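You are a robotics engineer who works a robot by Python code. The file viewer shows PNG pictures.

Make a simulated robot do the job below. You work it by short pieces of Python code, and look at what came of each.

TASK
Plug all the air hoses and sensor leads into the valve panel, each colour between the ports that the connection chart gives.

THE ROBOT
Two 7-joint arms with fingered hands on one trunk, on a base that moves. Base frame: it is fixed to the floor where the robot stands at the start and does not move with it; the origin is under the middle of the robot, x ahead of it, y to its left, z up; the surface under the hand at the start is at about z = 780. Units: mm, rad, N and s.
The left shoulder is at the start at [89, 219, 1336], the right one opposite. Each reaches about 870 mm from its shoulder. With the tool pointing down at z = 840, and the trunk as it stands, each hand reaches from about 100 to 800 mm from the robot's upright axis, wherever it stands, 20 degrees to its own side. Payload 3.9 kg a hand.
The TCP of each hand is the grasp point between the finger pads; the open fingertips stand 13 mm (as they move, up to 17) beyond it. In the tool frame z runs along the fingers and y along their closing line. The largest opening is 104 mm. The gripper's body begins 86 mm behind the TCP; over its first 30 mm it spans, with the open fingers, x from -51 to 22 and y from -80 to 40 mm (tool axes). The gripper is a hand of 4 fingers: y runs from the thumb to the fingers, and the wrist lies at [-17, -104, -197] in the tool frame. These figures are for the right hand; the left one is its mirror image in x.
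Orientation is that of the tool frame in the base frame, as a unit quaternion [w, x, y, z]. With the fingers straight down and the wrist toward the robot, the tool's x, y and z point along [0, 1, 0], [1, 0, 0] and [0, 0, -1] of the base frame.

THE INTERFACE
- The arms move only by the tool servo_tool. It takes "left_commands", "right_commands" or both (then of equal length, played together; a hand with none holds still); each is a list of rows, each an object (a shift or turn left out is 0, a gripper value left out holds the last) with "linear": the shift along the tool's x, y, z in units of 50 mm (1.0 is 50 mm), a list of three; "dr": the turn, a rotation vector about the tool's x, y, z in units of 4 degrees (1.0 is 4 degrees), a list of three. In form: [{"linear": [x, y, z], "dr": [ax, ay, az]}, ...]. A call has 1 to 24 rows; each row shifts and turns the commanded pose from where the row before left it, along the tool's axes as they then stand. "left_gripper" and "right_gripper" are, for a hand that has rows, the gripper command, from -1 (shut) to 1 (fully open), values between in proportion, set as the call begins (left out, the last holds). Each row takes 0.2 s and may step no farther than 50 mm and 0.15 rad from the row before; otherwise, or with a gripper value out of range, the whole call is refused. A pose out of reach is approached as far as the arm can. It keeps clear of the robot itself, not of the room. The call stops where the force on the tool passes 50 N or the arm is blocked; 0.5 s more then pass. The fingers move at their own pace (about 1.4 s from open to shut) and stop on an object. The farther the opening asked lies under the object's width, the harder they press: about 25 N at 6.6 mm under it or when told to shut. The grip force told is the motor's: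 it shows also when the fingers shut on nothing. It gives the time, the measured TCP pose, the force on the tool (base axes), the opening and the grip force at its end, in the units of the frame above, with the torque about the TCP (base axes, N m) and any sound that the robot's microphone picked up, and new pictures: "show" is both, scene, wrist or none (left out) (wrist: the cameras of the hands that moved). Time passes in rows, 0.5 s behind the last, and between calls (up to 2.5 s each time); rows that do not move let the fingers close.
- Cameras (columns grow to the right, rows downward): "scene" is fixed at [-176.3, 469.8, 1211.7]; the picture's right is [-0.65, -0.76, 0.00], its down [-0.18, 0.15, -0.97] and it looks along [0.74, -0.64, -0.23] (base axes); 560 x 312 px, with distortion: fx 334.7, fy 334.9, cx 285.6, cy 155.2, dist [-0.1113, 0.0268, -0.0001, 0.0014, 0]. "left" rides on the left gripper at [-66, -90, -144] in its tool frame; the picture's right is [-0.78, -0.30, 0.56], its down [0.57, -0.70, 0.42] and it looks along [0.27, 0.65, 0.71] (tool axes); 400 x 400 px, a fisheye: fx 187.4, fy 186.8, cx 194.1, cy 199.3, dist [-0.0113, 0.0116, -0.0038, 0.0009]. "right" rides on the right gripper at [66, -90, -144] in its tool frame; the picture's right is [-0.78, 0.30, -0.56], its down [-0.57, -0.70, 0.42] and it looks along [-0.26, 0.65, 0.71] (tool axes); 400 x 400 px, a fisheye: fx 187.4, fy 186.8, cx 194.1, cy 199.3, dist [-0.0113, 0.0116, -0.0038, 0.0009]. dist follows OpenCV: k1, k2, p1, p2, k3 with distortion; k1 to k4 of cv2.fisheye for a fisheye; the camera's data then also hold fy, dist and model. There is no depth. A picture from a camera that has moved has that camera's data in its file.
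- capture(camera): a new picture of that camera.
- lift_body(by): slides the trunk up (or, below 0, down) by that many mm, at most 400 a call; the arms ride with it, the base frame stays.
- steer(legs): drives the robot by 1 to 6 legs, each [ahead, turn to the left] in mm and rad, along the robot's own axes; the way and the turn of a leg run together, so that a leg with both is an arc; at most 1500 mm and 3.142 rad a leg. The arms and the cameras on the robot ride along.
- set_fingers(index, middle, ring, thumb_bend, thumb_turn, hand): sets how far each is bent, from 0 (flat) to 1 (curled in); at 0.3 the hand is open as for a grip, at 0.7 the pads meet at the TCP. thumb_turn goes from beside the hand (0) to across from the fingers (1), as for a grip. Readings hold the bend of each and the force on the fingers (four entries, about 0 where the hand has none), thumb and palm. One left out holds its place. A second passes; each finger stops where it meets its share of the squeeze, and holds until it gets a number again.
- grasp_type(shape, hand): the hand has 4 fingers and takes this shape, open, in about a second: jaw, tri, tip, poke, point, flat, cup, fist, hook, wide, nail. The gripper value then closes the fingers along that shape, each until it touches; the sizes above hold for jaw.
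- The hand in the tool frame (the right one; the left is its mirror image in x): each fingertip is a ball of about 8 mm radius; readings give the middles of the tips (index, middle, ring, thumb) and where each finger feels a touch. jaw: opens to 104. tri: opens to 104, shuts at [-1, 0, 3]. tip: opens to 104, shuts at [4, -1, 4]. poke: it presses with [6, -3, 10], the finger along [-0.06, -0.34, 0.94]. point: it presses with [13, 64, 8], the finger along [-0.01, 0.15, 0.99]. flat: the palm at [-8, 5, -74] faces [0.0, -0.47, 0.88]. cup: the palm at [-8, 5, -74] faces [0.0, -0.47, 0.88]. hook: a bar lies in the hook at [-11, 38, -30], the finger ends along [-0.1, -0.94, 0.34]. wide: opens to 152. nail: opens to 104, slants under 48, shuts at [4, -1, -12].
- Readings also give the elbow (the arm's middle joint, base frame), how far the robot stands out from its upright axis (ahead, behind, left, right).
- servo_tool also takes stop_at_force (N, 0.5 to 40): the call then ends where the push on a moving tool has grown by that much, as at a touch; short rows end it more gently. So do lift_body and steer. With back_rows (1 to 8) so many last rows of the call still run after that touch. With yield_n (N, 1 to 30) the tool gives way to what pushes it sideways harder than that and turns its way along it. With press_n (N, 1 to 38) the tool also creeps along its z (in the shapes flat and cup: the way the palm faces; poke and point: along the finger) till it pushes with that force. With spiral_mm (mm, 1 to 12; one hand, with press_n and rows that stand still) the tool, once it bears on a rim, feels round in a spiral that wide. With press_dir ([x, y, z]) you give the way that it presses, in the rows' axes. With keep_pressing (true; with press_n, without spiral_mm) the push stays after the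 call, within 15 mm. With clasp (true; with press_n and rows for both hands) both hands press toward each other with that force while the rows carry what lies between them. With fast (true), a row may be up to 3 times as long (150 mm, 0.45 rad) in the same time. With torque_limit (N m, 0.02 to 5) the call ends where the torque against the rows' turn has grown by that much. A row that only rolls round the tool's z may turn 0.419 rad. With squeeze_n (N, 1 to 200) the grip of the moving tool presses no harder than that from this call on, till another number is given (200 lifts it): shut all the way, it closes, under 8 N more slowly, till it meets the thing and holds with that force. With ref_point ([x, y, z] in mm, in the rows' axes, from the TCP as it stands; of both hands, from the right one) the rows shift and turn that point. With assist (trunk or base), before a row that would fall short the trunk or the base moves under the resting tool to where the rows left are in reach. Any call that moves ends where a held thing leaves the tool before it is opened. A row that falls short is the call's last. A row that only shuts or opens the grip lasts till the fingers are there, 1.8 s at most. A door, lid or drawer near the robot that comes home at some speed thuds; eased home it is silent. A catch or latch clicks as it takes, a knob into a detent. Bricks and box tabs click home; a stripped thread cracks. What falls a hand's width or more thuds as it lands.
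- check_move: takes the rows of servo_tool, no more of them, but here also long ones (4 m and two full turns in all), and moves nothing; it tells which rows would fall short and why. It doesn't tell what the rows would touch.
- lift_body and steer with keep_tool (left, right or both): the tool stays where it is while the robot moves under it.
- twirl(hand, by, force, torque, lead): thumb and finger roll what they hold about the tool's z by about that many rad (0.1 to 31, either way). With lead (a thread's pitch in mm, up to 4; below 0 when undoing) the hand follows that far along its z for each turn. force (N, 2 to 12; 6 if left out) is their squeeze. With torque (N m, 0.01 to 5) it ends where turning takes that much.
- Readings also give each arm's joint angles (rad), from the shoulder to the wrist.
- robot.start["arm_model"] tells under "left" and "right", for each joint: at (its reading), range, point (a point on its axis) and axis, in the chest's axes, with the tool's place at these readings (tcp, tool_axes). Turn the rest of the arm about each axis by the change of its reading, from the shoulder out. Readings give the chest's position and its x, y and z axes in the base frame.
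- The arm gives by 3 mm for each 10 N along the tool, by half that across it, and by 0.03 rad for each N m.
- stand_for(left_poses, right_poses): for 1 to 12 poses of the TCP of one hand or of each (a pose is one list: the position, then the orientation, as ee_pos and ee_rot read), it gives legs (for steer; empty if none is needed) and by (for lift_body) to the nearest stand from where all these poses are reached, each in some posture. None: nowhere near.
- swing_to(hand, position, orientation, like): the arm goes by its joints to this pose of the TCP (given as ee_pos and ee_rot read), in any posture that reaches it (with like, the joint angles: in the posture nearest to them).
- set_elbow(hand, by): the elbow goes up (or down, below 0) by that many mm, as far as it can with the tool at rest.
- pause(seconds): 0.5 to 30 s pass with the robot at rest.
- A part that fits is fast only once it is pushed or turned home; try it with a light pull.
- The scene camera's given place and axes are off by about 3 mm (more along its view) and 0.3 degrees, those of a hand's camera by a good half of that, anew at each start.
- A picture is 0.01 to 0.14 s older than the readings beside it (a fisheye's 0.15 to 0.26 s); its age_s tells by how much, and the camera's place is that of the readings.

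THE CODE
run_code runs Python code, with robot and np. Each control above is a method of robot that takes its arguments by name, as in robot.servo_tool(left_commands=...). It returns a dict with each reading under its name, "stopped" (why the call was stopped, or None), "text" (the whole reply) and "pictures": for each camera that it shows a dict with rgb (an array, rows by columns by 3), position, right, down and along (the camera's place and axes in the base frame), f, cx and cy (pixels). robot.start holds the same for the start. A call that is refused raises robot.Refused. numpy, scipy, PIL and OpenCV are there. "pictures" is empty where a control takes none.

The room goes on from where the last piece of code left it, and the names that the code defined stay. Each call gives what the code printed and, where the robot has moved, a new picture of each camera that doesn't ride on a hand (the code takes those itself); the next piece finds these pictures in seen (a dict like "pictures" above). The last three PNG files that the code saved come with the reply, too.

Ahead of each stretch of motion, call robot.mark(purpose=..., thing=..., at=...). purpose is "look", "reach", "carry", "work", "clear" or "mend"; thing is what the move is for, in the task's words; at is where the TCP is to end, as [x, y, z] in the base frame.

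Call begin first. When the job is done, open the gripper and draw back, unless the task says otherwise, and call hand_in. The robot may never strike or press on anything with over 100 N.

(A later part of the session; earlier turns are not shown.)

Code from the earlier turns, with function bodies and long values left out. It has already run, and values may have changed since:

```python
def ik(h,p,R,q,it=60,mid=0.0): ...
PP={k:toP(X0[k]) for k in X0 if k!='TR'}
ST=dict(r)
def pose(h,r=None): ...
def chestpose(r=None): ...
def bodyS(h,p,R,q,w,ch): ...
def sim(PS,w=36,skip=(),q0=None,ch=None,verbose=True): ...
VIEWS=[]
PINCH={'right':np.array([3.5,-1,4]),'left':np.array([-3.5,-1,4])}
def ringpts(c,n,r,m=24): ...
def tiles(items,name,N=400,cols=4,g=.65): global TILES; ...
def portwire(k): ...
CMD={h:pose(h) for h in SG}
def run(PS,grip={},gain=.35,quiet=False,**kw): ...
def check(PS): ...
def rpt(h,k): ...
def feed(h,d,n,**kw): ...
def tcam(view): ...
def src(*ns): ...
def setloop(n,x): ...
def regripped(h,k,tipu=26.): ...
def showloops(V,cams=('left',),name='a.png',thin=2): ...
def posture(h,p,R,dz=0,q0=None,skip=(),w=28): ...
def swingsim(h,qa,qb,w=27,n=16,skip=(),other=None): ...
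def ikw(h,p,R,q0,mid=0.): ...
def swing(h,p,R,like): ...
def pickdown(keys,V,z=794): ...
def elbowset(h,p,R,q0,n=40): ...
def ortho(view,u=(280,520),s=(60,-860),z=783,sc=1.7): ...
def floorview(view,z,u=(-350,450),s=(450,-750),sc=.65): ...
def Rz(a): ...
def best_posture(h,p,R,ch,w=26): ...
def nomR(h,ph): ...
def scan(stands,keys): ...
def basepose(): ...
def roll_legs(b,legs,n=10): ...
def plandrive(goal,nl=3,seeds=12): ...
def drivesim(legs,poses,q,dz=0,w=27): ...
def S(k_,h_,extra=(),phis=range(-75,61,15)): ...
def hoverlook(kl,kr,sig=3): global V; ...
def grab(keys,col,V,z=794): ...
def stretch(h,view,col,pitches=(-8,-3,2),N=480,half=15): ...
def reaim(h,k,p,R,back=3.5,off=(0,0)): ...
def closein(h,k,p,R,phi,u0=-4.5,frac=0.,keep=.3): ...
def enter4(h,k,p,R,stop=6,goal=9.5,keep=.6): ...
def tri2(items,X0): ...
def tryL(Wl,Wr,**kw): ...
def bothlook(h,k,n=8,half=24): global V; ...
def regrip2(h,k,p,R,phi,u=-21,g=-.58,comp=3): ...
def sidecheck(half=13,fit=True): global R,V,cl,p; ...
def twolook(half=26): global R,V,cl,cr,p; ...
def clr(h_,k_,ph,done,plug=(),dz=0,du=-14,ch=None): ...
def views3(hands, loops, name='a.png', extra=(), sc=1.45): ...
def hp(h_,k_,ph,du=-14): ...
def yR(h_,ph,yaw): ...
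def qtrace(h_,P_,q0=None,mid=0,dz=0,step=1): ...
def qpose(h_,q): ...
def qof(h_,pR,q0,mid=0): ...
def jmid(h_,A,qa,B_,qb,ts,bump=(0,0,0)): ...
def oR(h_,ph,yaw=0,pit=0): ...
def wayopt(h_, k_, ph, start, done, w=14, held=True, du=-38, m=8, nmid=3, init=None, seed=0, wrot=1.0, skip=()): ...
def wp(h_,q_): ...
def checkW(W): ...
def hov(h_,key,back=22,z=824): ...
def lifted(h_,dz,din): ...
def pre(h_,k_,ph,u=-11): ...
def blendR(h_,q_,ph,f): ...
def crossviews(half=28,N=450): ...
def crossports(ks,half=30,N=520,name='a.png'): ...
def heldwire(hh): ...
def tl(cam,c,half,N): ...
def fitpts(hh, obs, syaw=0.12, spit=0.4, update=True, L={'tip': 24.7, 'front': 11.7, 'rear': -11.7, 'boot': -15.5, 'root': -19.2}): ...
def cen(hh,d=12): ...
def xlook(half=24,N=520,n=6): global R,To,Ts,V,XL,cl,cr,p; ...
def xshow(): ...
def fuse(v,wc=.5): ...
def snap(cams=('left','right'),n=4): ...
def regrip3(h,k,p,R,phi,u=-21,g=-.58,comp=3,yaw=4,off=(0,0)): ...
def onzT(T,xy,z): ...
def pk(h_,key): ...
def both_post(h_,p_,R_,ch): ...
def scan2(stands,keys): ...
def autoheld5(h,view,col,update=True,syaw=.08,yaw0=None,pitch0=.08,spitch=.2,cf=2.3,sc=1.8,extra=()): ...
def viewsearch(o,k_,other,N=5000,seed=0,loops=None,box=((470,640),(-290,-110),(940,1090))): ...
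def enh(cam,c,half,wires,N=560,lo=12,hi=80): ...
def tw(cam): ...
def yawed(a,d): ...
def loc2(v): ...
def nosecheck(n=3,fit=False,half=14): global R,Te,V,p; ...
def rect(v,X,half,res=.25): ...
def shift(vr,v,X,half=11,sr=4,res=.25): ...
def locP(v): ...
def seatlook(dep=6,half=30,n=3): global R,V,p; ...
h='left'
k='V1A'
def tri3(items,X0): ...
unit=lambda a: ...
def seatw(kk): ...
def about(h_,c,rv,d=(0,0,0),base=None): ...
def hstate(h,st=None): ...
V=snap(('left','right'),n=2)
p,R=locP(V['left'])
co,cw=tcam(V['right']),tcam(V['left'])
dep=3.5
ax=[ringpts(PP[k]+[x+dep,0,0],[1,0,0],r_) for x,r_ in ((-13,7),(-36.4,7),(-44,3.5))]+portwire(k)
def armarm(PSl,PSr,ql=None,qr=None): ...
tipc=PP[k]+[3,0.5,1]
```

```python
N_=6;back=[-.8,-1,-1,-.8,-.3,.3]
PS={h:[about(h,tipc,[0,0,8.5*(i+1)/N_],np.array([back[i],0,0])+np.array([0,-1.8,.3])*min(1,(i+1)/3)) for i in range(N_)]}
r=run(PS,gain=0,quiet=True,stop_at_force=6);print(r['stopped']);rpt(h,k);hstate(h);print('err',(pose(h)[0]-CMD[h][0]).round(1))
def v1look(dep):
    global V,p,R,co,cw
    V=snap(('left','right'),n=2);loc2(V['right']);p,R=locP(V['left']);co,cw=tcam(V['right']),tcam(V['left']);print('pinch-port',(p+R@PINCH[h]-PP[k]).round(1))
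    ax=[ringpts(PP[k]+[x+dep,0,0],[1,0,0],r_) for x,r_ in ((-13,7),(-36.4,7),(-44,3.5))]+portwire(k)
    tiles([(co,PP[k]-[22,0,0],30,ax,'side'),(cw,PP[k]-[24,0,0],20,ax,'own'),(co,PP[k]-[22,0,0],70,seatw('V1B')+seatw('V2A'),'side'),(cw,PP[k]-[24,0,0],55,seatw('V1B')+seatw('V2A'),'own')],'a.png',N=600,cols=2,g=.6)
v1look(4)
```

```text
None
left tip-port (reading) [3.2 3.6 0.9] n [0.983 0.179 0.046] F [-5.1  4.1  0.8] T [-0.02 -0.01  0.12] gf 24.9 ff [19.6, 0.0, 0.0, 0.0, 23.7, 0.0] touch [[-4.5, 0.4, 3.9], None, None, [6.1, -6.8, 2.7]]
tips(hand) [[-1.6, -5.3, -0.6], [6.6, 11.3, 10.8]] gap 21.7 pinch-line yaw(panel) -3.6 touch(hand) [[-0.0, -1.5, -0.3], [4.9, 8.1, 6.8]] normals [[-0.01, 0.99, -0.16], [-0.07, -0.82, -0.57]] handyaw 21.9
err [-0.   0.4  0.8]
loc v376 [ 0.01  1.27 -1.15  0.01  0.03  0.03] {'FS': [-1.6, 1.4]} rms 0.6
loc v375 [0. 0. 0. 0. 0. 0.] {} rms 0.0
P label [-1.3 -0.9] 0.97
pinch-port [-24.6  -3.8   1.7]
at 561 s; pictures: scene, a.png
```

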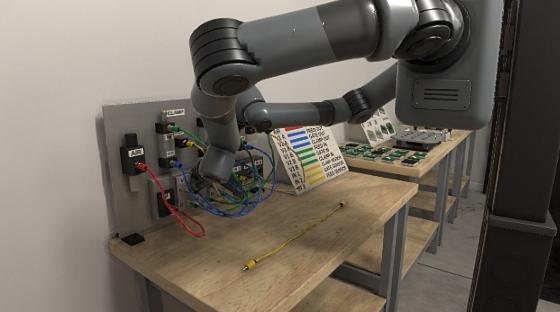

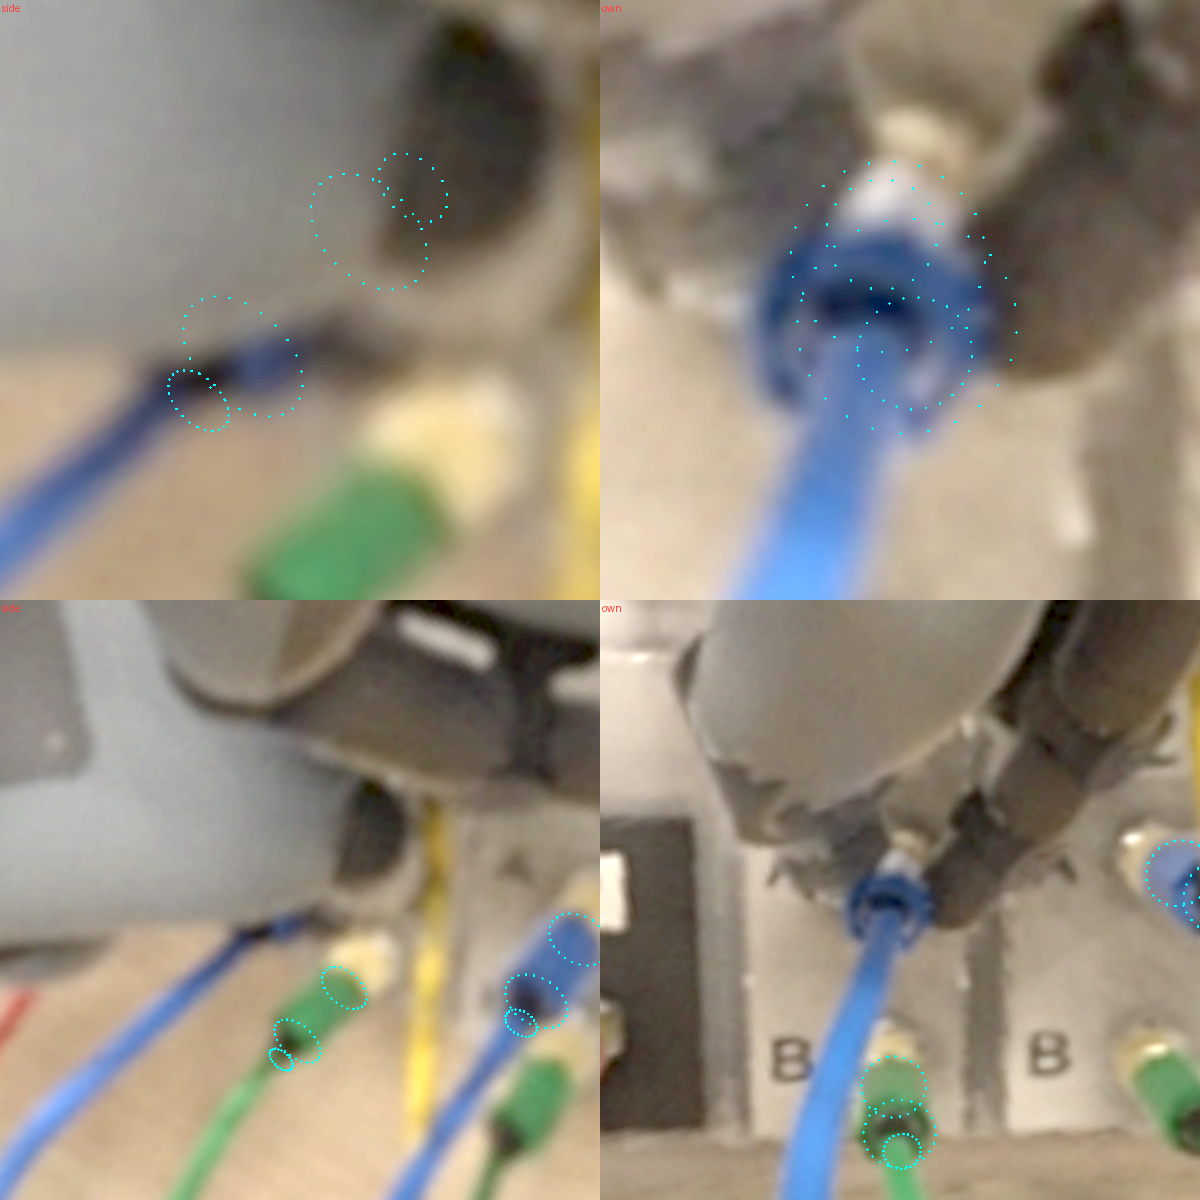

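```python
cands=[]
for vid,v in enumerate(VIEWS):
    try: c_=tcam(v)
    except Exception: continue
    d=PP['V1A']-c_['position'];D=np.linalg.norm(d)
    if D<330 and d@c_['along']/D>.6 and d[0]/D>.85: cands.append((vid,v['cam'],round(D),(-d).round().tolist()))
print(cands)
fit=lambda kk:[ringpts(PP[kk]+[x,0,0],[1,0,0],r_,20) for x,r_ in ((0,4.2),(0,7))]
sel=[c[0] for c in cands if c[0]<360][-5:]
tiles([(tcam(VIEWS[i]),PP['V1A']-[0,0,23],42,fit('V1A')+fit('V1B'),str(i)) for i in sel]+[(cw,PP['V1A']-[0,0,23],42,fit('V1A')+fit('V1B'),'now')],'a.png',N=460,cols=3,g=.8)
tiles([(cw,PP[k]-[10,0,0],16,[],'now'),(tcam(VIEWS[373]),PP[k]-[10,0,0],16,[],'373'),(tcam(VIEWS[363]),PP[k]-[10,0,0],16,portwire(k),'363')],'b.png',N=460,cols=3,g=.9)
```

```text
[(7, 'left', 283, [-258.0, 29.0, 113.0]), (9, 'left', 149, [-144.0, -22.0, -29.0]), (11, 'left', 147, [-130.0, -24.0, -63.0]), (13, 'left', 148, [-131.0, -25.0, -64.0]), (15, 'left', 148, [-131.0, -25.0, -64.0]), (17, 'left', 290, [-273.0, -5.0, 96.0]), (19, 'left', 290, [-273.0, -5.0, 97.0]), (37, 'left', 301, [-267.0, -10.0, 138.0]), (38, 'left', 301, [-268.0, -10.0, 138.0]), (41, 'left', 301, [-267.0, -10.0, 138.0]), (43, 'left', 302, [-269.0, -9.0, 138.0]), (45, 'left', 300, [-267.0, -10.0, 138.0]), (47, 'left', 299, [-266.0, -11.0, 137.0]), (49, 'left', 277, [-266.0, 5.0, 77.0]), (87, 'left', 239, [-221.0, 88.0, -19.0]), (89, 'left', 184, [-176.0, 51.0, -19.0]), (90, 'left', 179, [-170.0, 51.0, -22.0]), (91, 'left', 181, [-177.0, 41.0, 4.0]), (92, 'left', 172, [-167.0, 38.0, 6.0]), (93, 'left', 168, [-163.0, 39.0, 6.0]), (94, 'left', 168, [-163.0, 39.0, 6.0]), (97, 'left', 182, [-180.0, 20.0, -23.0]), (99, 'left', 183, [-180.0, 20.0, -27.0]), (102, 'left', 291, [-249.0, 149.0, 8.0]), (105, 'left', 290, [-249.0, 149.0, 8.0]),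 (108, 'left', 290, [-249.0, 149.0, 8.0]), (132, 'left', 219, [-196.0, -41.0, 90.0]), (134, 'left', 212, [-181.0, -52.0, 97.0]), (136, 'left', 210, [-179.0, -52.0, 98.0]), (138, 'left', 206, [-177.0, -46.0, 96.0]), (139, 'left', 201, [-171.0, -45.0, 95.0]), (159, 'right', 214, [-208.0, 25.0, 45.0]), (161, 'right', 198, [-186.0, 31.0, 62.0]), (163, 'right', 190, [-178.0, 34.0, 58.0]), (165, 'right', 189, [-177.0, 33.0, 58.0]), (167, 'right', 192, [-180.0, 30.0, 59.0]), (169, 'right', 187, [-173.0, 31.0, 65.0]), (171, 'right', 180, [-166.0, 29.0, 63.0]), (183, 'left', 223, [-207.0, -78.0, 24.0]), (185, 'left', 215, [-200.0, -79.0, 16.0]), (187, 'left', 215, [-200.0, -78.0, 16.0]), (188, 'left', 217, [-201.0, -79.0, 22.0]), (189, 'left', 203, [-186.0, -77.0, 21.0]), (215, 'left', 218, [-205.0, 74.0, -7.0]), (217, 'left', 212, [-199.0, 72.0, -3.0]), (218, 'left', 212, [-199.0, 72.0, -3.0]), (221, 'left', 217, [-210.0, 56.0, -9.0]), (222, 'left', 217, [-210.0, 56.0, -9.0]), (225, 'left', 206, [-197.0, 59.0, -7.0]), (228, 'left', 198, [-182.0, 79.0, -10.0]), (231, 'left', 193, [-177.0, 78.0, -9.0]), (235, 'left', 193, [-177.0, 78.0, -9.0]), (238, 'left', 194, [-177.0, 77.0, -9.0]), (242, 'left', 194, [-177.0, 78.0, -10.0]), (244, 'left', 194, [-177.0, 78.0, -10.0]), (246, 'left', 194, [-177.0, 78.0, -9.0]), (248, 'left', 195, [-178.0, 79.0, -10.0]), (250, 'left', 193, [-176.0, 79.0, -10.0]), (252, 'left', 193, [-176.0, 79.0, -10.0]), (254, 'left', 193, [-176.0, 79.0, -10.0]), (256, 'left', 193, [-176.0, 79.0, -10.0]), (258, 'left', 194, [-177.0, 78.0, -9.0]), (260, 'left', 193, [-177.0, 78.0, -9.0]), (263, 'left', 193, [-176.0, 78.0, -9.0]), (264, 'left', 193, [-176.0, 78.0, -9.0]), (266, 'left', 193, [-177.0, 78.0, -9.0]), (268, 'left', 194, [-177.0, 78.0, -9.0]), (270, 'left',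 196, [-180.0, 78.0, -8.0]), (272, 'left', 197, [-181.0, 78.0, -7.0]), (274, 'left', 192, [-176.0, 77.0, -9.0]), (276, 'left', 192, [-176.0, 77.0, -9.0]), (359, 'left', 218, [-200.0, 82.0, 33.0]), (361, 'left', 213, [-201.0, 61.0, 36.0]), (363, 'left', 212, [-200.0, 61.0, 37.0]), (365, 'left', 207, [-194.0, 61.0, 37.0]), (367, 'left', 207, [-194.0, 61.0, 37.0]), (369, 'left', 208, [-195.0, 60.0, 39.0]), (371, 'left', 208, [-201.0, 38.0, 39.0]), (373, 'left', 207, [-200.0, 40.0, 39.0]), (375, 'left', 207, [-204.0, 10.0, 38.0])]
at 561 s; pictures: a.png, b.png
```

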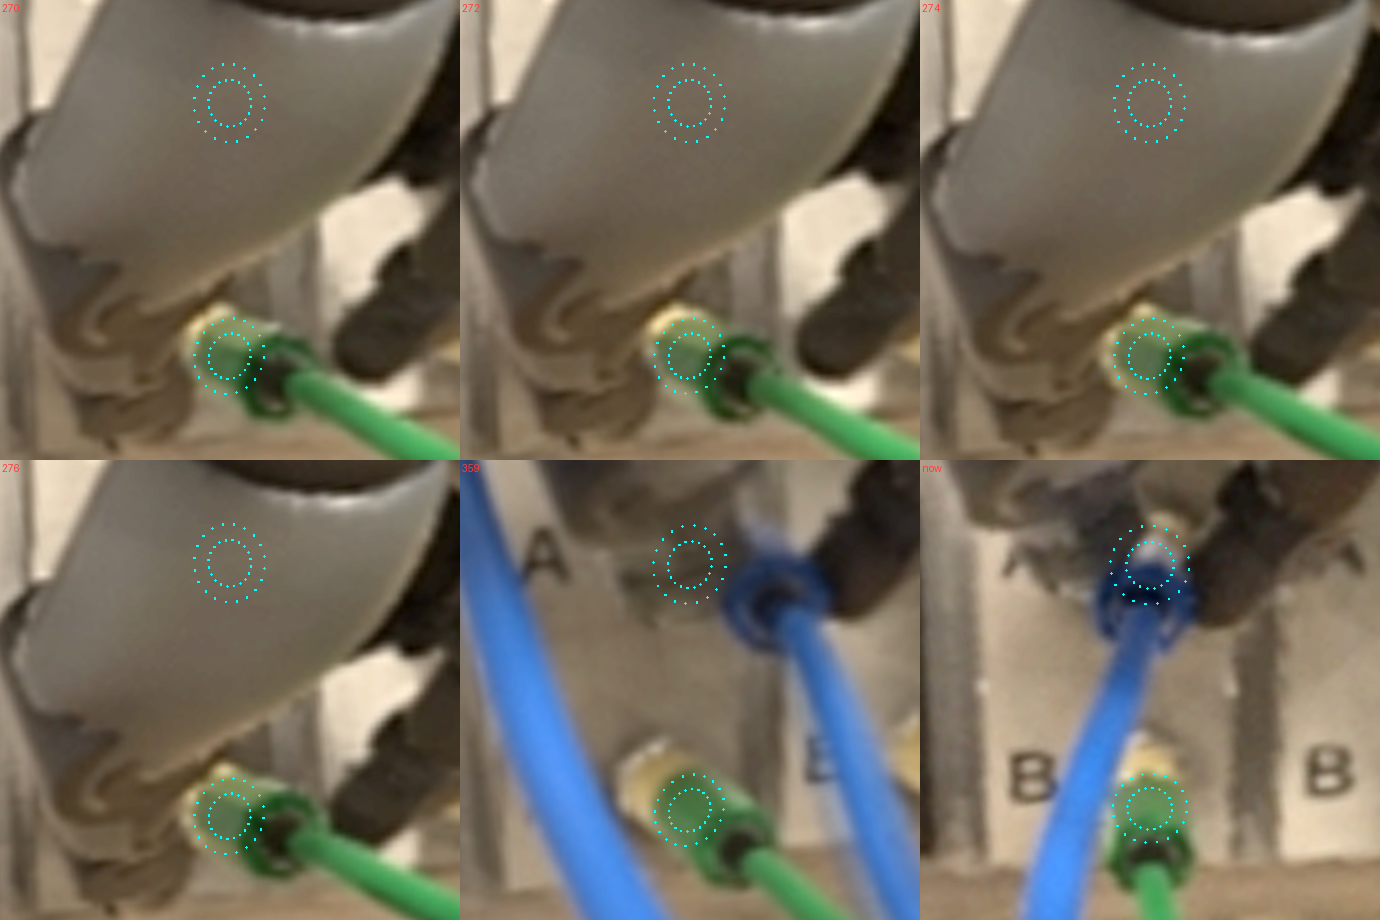

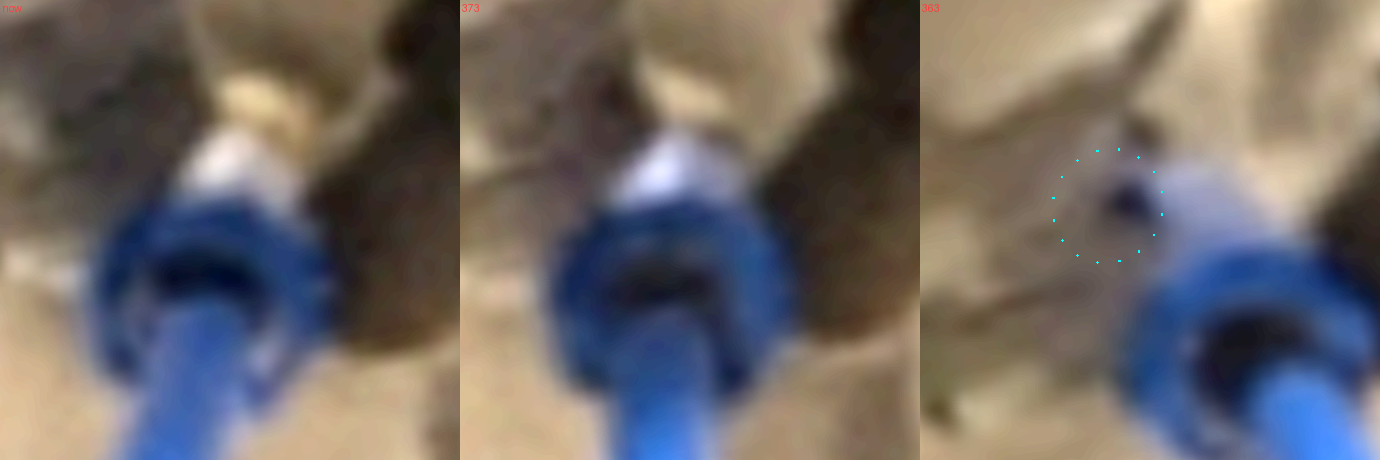

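```python
pc,Rc=CMD[h]
PS={h:[(pc+[-.3,1.0,0],Rc),(pc+[-.3,2.0,0],Rc),(pc+[.3,2.8,0],Rc),(pc+[1.3,3.0,0],Rc)]}
r=run(PS,gain=0,quiet=True);rpt(h,k);hstate(h);print('err',(pose(h)[0]-CMD[h][0]).round(1))
```

```text
left tip-port (reading) [2.3 4.3 0.8] n [0.983 0.179 0.045] F [-5.5  1.9  0.6] T [-0.02 -0.03  0.08] gf 25.5 ff [21.8, 0.0, 0.0, 0.0, 23.1, 0.0] touch [[-4.3, 1.4, 5.0], None, None, [6.0, -6.2, 2.5]]
tips(hand) [[-1.6, -5.3, -0.6], [6.1, 10.6, 11.6]] gap 21.5 pinch-line yaw(panel) -3.2 touch(hand) [[1.1, -2.4, -0.7], [4.8, 7.5, 6.9]] normals [[0.34, 0.9, -0.25], [-0.01, -0.76, -0.65]] handyaw 21.8
err [-2.2 -1.9  0.7]
at 562 s; pictures: scene
```

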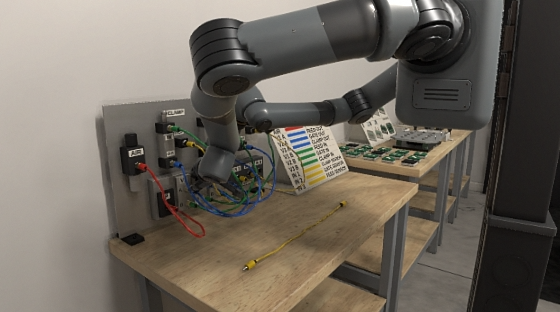

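```python
r=feed(h,[0.,2.4,0],3);rpt(h,k);hstate(h);print('err',(pose(h)[0]-CMD[h][0]).round(1));v1look(4)
```

```text
left tip-port (reading) [2.4 4.4 0.9] n [0.984 0.174 0.043] F [-6.5  1.5  1.3] T [-0.04  0.01  0.01] gf 25.0 ff [23.4, 0.1, 0.0, 0.1, 23.1, 0.0] touch [[-3.3, 2.7, 5.0], None, None, [5.9, -6.5, 1.9]]
tips(hand) [[-1.6, -5.3, -0.6], [6.1, 10.6, 11.6]] gap 21.5 pinch-line yaw(panel) -3.5 touch(hand) [[1.9, -3.5, 0.3], [4.2, 7.7, 7.2]] normals [[0.63, 0.78, 0.02], [-0.12, -0.77, -0.63]] handyaw 21.6
err [-2.1 -4.1  0.9]
loc v378 [ 0.07  1.12 -0.46 -0.01  0.02  0.03] {'FS': [-1.4, 0.6]} rms 0.4
loc v377 [0. 0. 0. 0. 0. 0.] {} rms 0.0
P label [-0.7 -0.7] 0.97
pinch-port [-25.   -2.9   1.8]
at 562 s; pictures: scene, a.png
```

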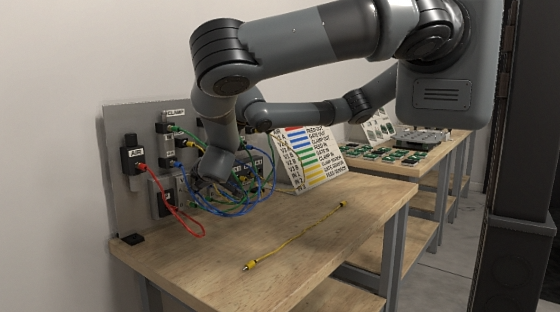

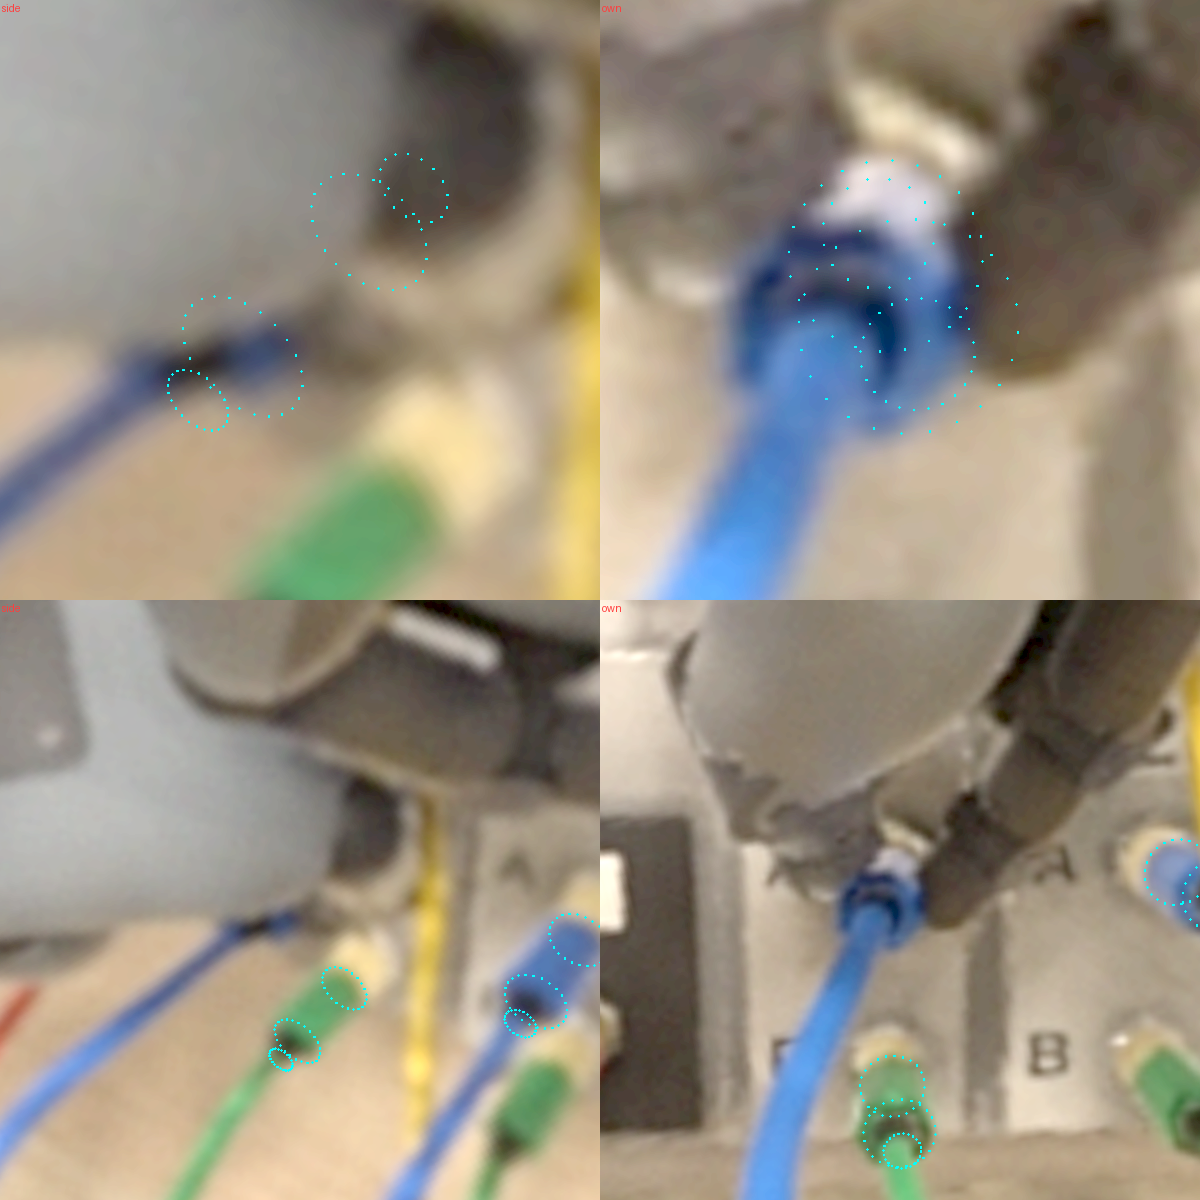

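```python
its=[]
for vid in (366,368,370,372,374):
    v=VIEWS[vid]
    if 'true' not in v: loc2(v)
    its.append((tcam(v),PP['V1A']+[-33,4,0],18,[],str(vid)))
c_=tcam(VIEWS[368]);its.append((c_,PP['V2A']+[-23.4,0,0],18,[ringpts(PP['V2A']+[x,0,0],[1,0,0],r_,10) for x,r_ in ((-23.4,.1),(-27,.1),(-31,.1))],'V2A'))
tiles(its,'a.png',N=450,cols=3,g=.7)
its=[]
for vid in (365,367,369,371,373,377):
    v=VIEWS[vid];its.append((tcam(v),PP['V1A']+[-33,4,0],14,[],str(vid)))
tiles(its,'b.png',N=450,cols=3,g=.8)
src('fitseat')
```

```text
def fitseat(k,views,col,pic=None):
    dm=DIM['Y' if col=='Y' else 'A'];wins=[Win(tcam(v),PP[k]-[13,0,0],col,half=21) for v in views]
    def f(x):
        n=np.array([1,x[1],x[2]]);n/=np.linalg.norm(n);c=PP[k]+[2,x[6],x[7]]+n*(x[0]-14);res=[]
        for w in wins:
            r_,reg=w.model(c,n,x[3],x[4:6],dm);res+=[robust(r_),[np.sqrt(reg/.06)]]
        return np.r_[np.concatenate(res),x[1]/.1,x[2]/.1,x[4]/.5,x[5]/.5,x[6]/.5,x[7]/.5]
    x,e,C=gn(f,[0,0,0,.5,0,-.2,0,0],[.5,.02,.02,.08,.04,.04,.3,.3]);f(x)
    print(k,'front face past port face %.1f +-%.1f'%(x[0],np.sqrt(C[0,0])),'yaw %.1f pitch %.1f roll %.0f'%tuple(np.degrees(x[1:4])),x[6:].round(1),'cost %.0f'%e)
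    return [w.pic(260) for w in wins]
at 562 s; pictures: a.png, b.png
```

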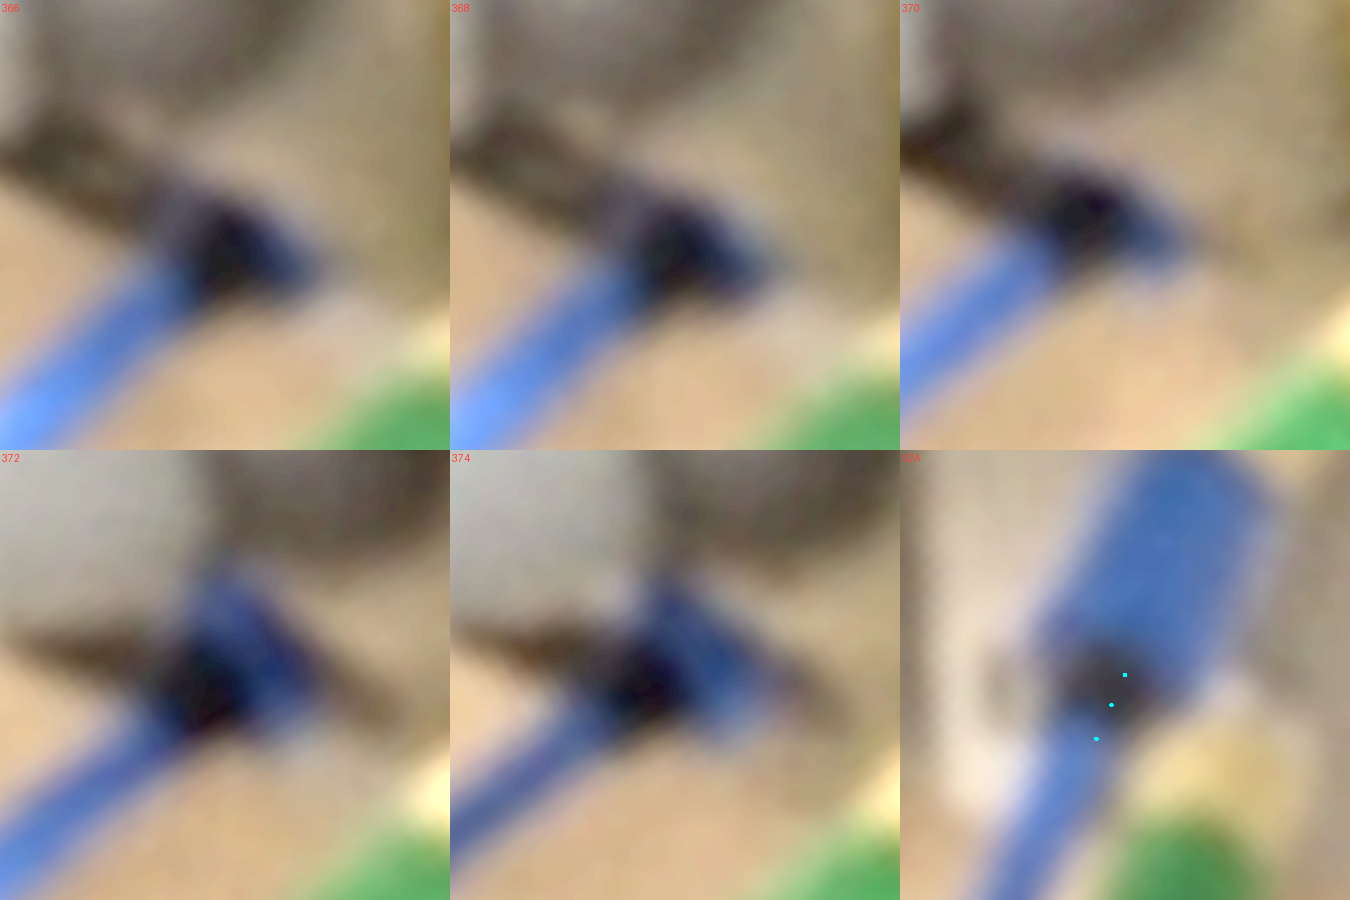

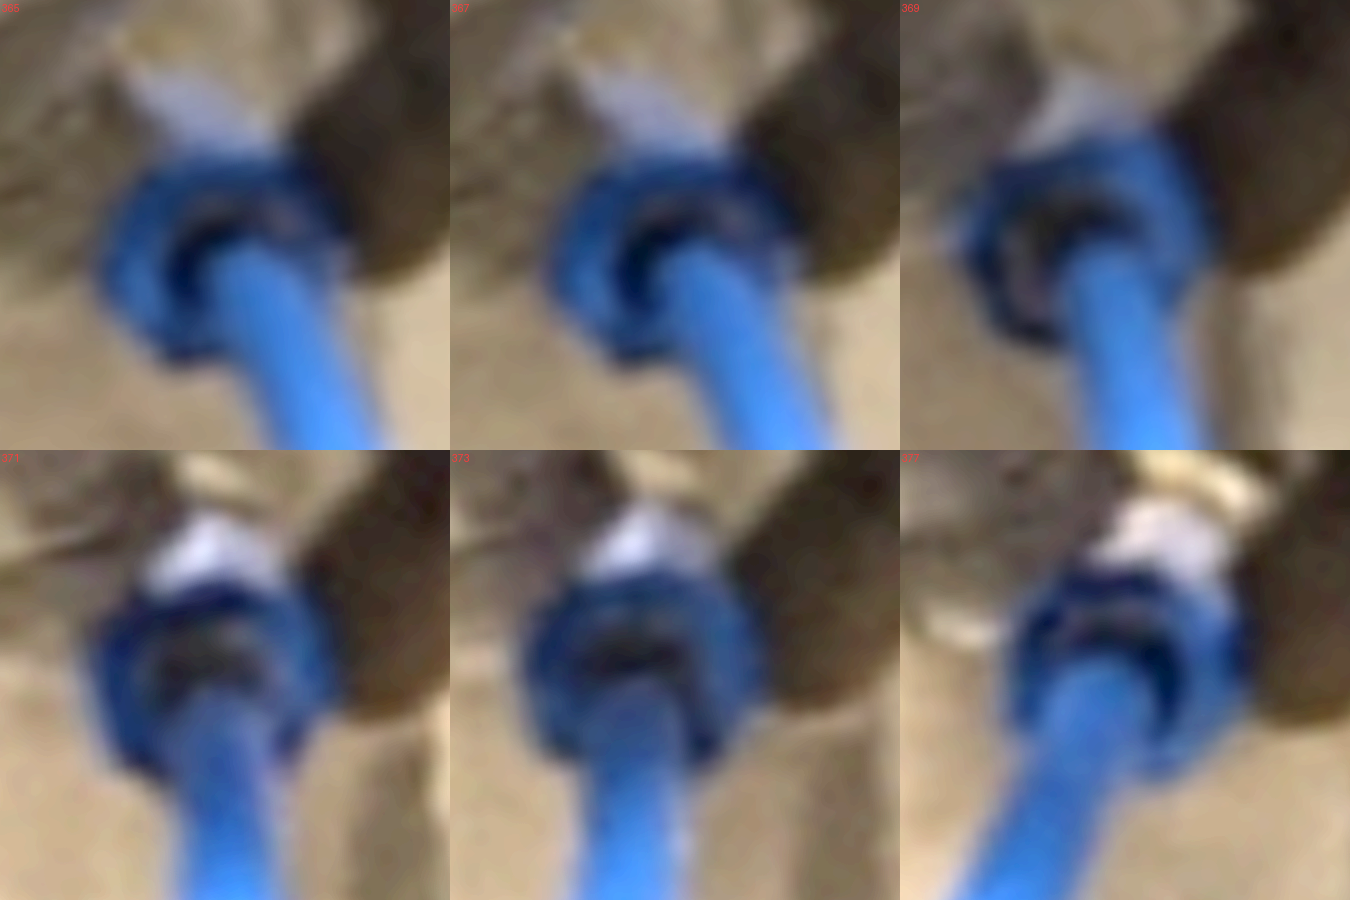

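```python
C0=PP['V1A']+[-33,4,0]
for (vo,xo),(vs,xs) in (((365,(255,285)),(366,(178,285))),((367,(255,287)),(368,(178,285))),((369,(218,288)),(370,(142,252))),((371,(215,280)),(372,(160,275))),((373,(182,275)),(374,(145,268)))):
    X,rs=tri3([(tl(tcam(VIEWS[vo]),C0,14,450),xo),(tl(tcam(VIEWS[vs]),C0,18,450),xs)],C0);print(vo,'root',(X-PP['V1A']).round(1),rs)
C1=PP['V2A']+[-23.4,0,0]
tiles([(tcam(VIEWS[i]),C1,18,[ringpts(PP['V2A']+[x,0,0],[1,0,0],.1,4) for x in (-23.4,-27,-31)],str(i)) for i in (367,369,373,370,372,374)],'a.png',N=450,cols=3,g=.8)
```

```text
365 root [-39.    4.3  -2.4] [-0.06  0.04 -0.1  -0.03]
367 root [-39.    4.3  -2.5] [-0.09  0.05 -0.15 -0.04]
369 root [-39.4   7.1  -1.8] [-0.59  0.34 -1.02 -0.3 ]
371 root [-39.2   5.9  -1.9] [-0.03  0.02 -0.05 -0.01]
373 root [-38.9   7.8  -1.7] [ 0.18 -0.11  0.32  0.06]
at 562 s; pictures: a.png
```

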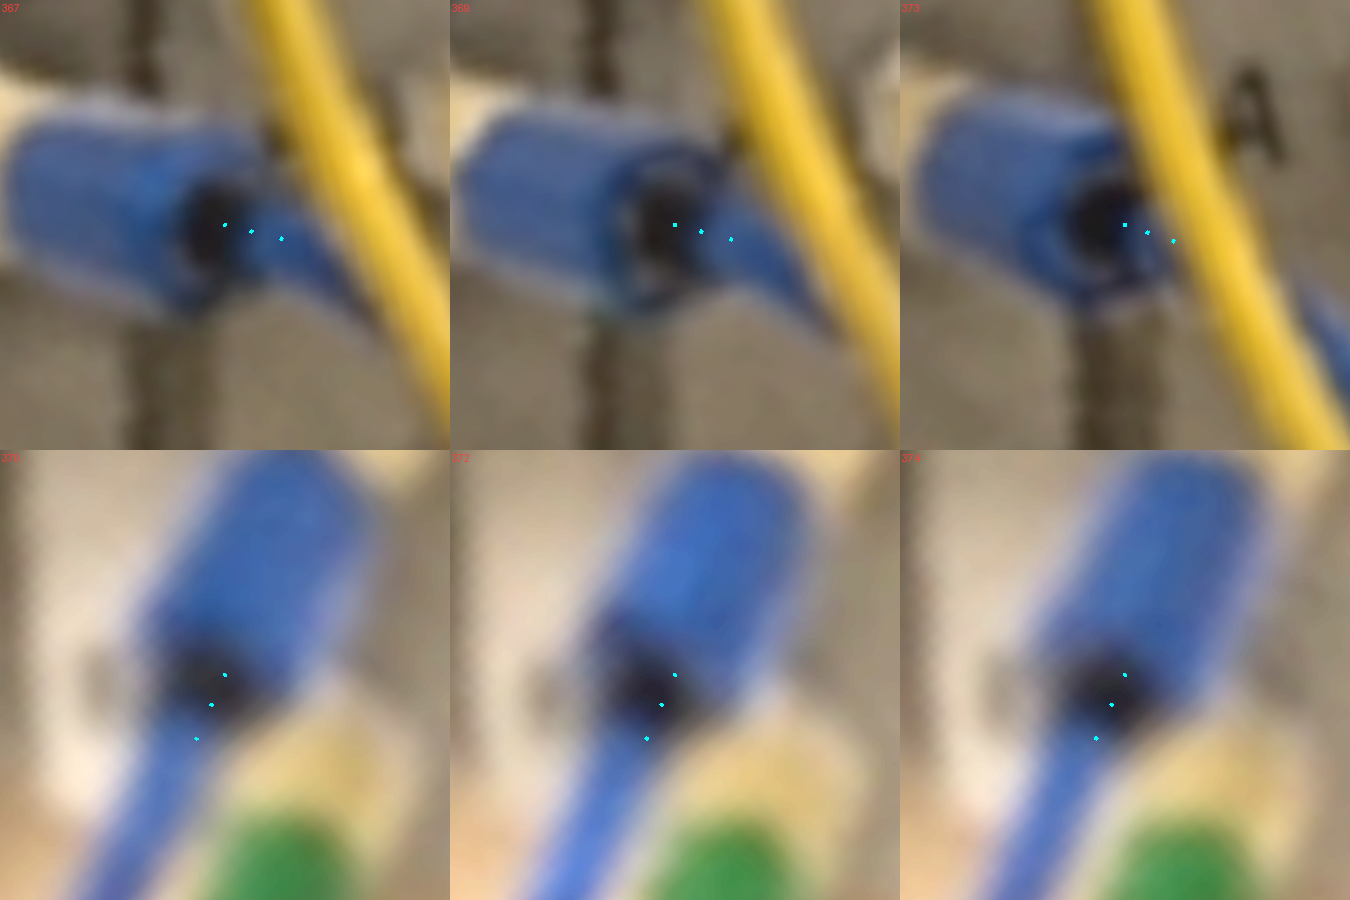

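```python
pc,Rc=CMD[h]
PS={h:[(pc+[0,-2,0],Rc),(pc+[.3,-4,-.3],Rc),(pc+[1.5,-5.2,-.5],Rc),(pc+[3,-5.6,-.6],Rc),(pc+[4.5,-5.6,-.6],Rc)]}
r=run(PS,gain=0,quiet=True);rpt(h,k);hstate(h);print('err',(pose(h)[0]-CMD[h][0]).round(1));v1look(5)
```

```text
left tip-port (reading) [6.9 2.8 1.2] n [0.982 0.183 0.046] F [-9.3  5.2  1.7] T [ 0.   -0.08  0.18] gf 25.1 ff [20.8, 0.1, 0.0, 0.1, 25.7, 0.0] touch [[-4.4, 0.1, 3.7], None, None, [7.2, -6.6, 1.7]]
tips(hand) [[-2.7, -4.5, 0.2], [7.6, 10.5, 11.9]] gap 21.6 pinch-line yaw(panel) -10.7 touch(hand) [[-0.2, -1.2, -0.2], [4.9, 8.1, 8.3]] normals [[0.26, 0.92, -0.31], [-0.31, -0.78, -0.55]] handyaw 22.1
err [-2.1 -0.4  1.7]
loc v380 [ 0.13  1.42 -0.28 -0.02  0.01  0.04] {'FS': [-1.8, 0.3]} rms 0.4
loc v379 [0. 0. 0. 0. 0. 0.] {} rms 0.0
P label [-0.2 -0.8] 0.96
pinch-port [-20.9  -3.9   1.8]
at 564 s; pictures: scene, a.png
```

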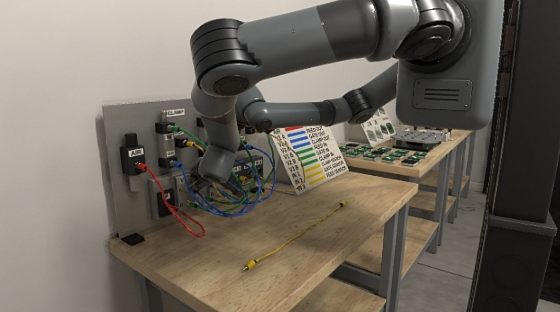

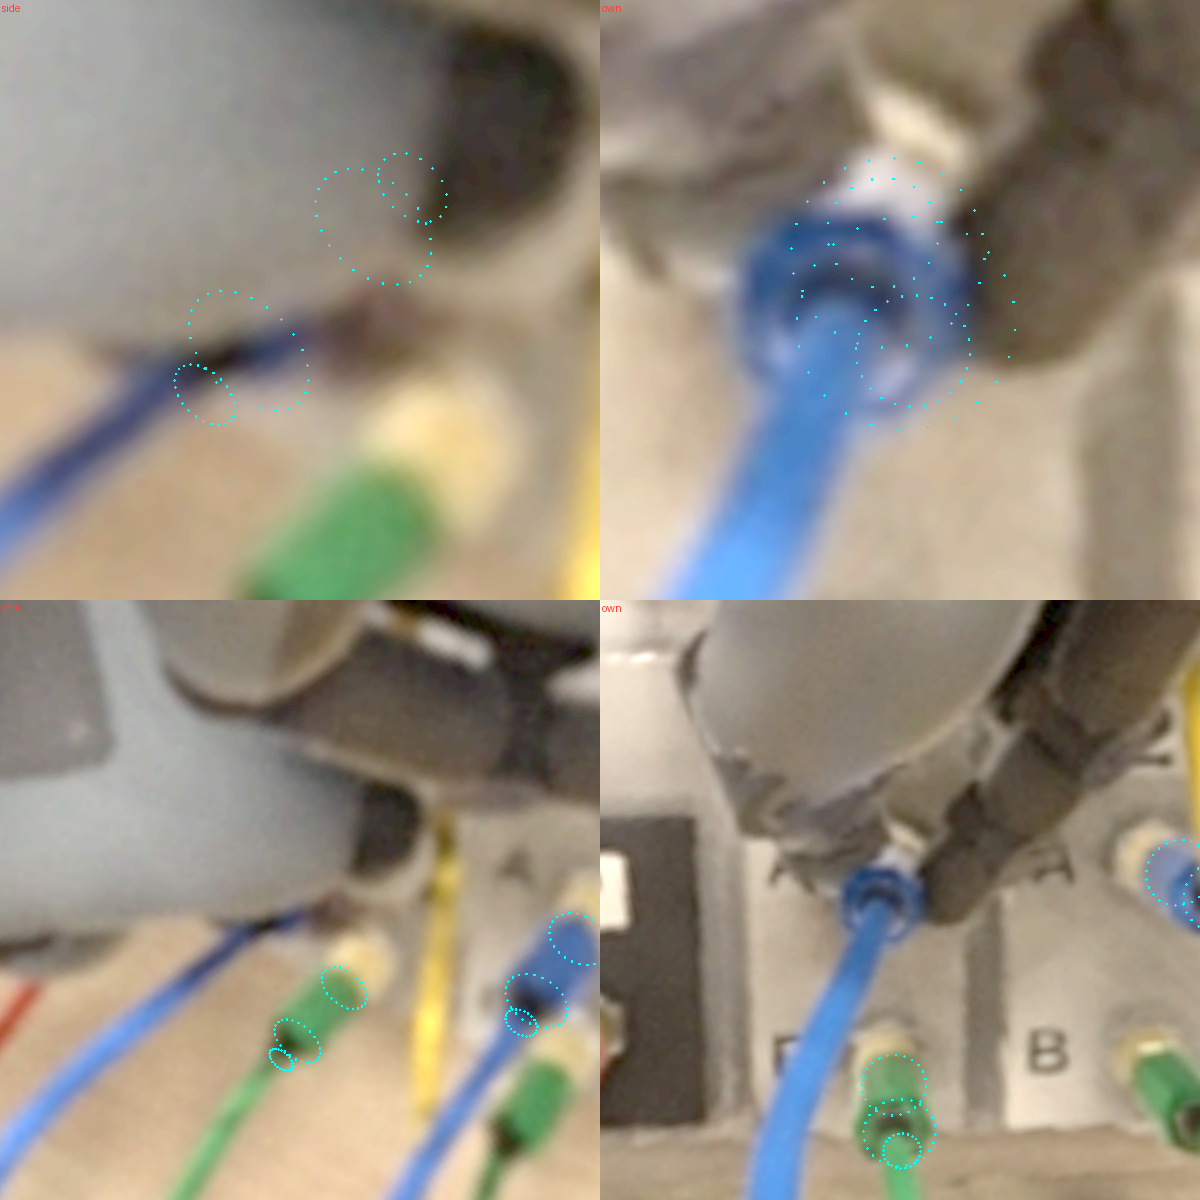

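```python
its=[(tcam(VIEWS[i]),C0,18,[],str(i)) for i in (376,378,380)]+[(tcam(VIEWS[i]),C0,14,[],str(i)) for i in (375,377,379)]
tiles(its,'a.png',N=450,cols=3,g=.75)
```

```text
at 564 s; pictures: a.png
```

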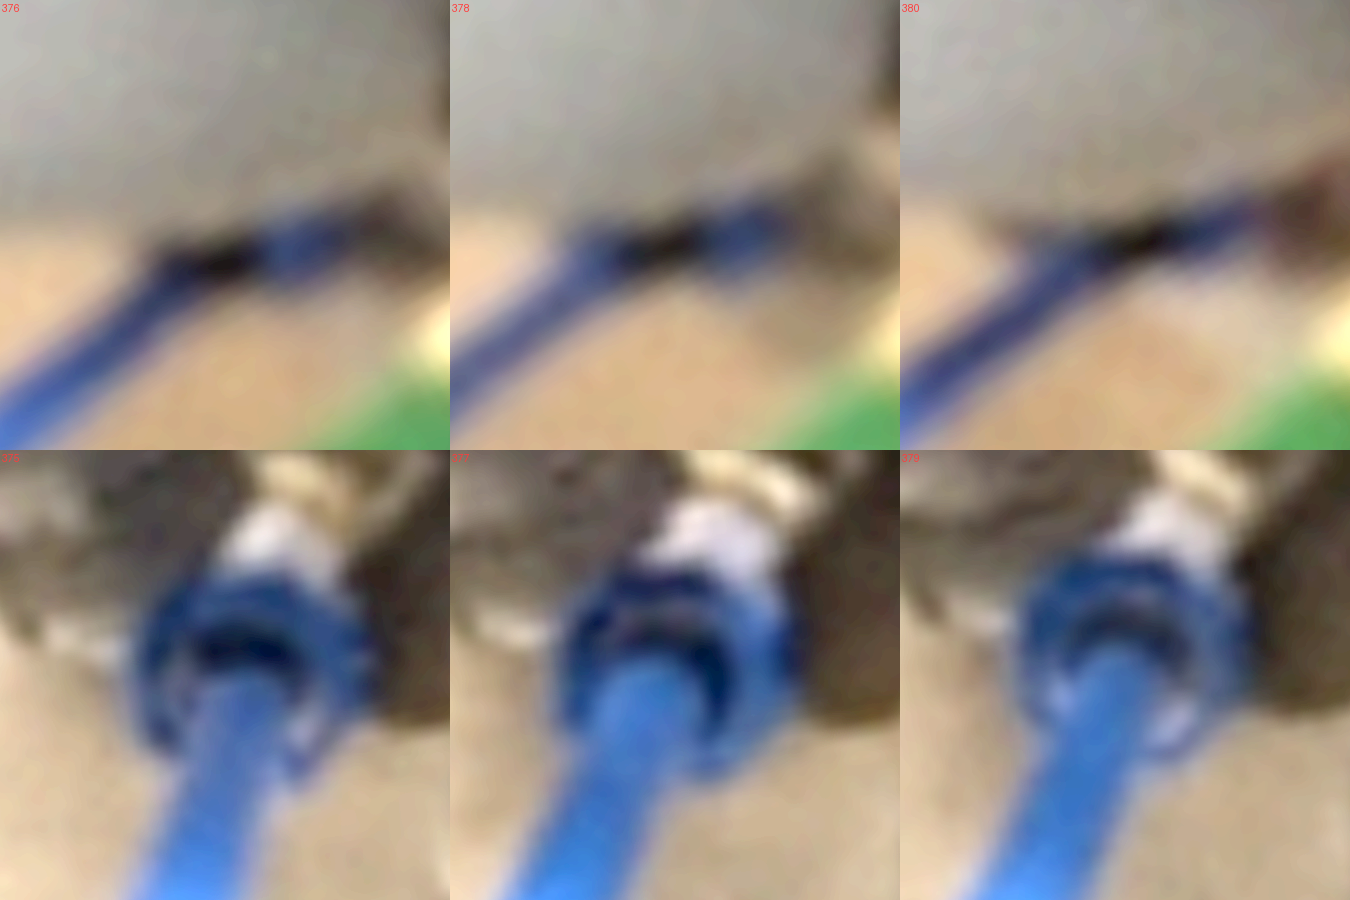

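```python
for (vo,xo),(vs,xs) in (((375,(240,270)),(376,(185,272))),((377,(200,258)),(378,(165,255))),((379,(218,240)),(380,(195,250)))):
    X,rs=tri3([(tl(tcam(VIEWS[vo]),C0,14,450),xo),(tl(tcam(VIEWS[vs]),C0,18,450),xs)],C0);print(vo,'root',(X-PP['V1A']).round(1),rs)
r=feed(h,[3.2,-1.2,-1.2],3);rpt(h,k);hstate(h);print('err',(pose(h)[0]-CMD[h][0]).round(1));v1look(6)
its=[(tcam(V['right']),C0,18,[],'s'),(tcam(V['left']),C0,14,[],'o')];tiles(its,'b.png',N=450,cols=2,g=.75)
```

```text
375 root [-38.7   3.5  -1.4] [-0.22  0.17 -0.43 -0.  ]
377 root [-38.3   5.9  -0.7] [-0.12  0.09 -0.23 -0.  ]
379 root [-36.6   4.5  -0.2] [ 0.06 -0.04  0.12  0.  ]
left tip-port (reading) [6.3 1.8 0.7] n [0.982 0.184 0.044] F [-13.5   5.1   3.2] T [ 0.07 -0.02  0.15] gf 24.3 ff [21.6, 0.0, 0.0, 0.0, 27.1, 0.1] touch [[-4.3, -1.1, 3.6], None, None, [6.7, -6.9, 2.0]]
tips(hand) [[-3.0, -3.1, -1.1], [6.4, 10.5, 12.5]] gap 21.4 pinch-line yaw(panel) -10.5 touch(hand) [[-0.4, 0.0, -0.2], [4.8, 8.3, 7.6]] normals [[0.3, 0.95, 0.0], [-0.12, -0.66, -0.74]] handyaw 22.2
err [0. 0. 0.]
loc v382 [-0.08  0.09 -0.54  0.02  0.01 -0.  ] {'FS': [-0.1, 0.7]} rms 0.2
loc v381 [0. 0. 0. 0. 0. 0.] {} rms 0.0
P label [-0.8  0. ] 0.97
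pinch-port [-21.1  -5.3   2.2]
at 565 s; pictures: scene, a.png, b.png
```

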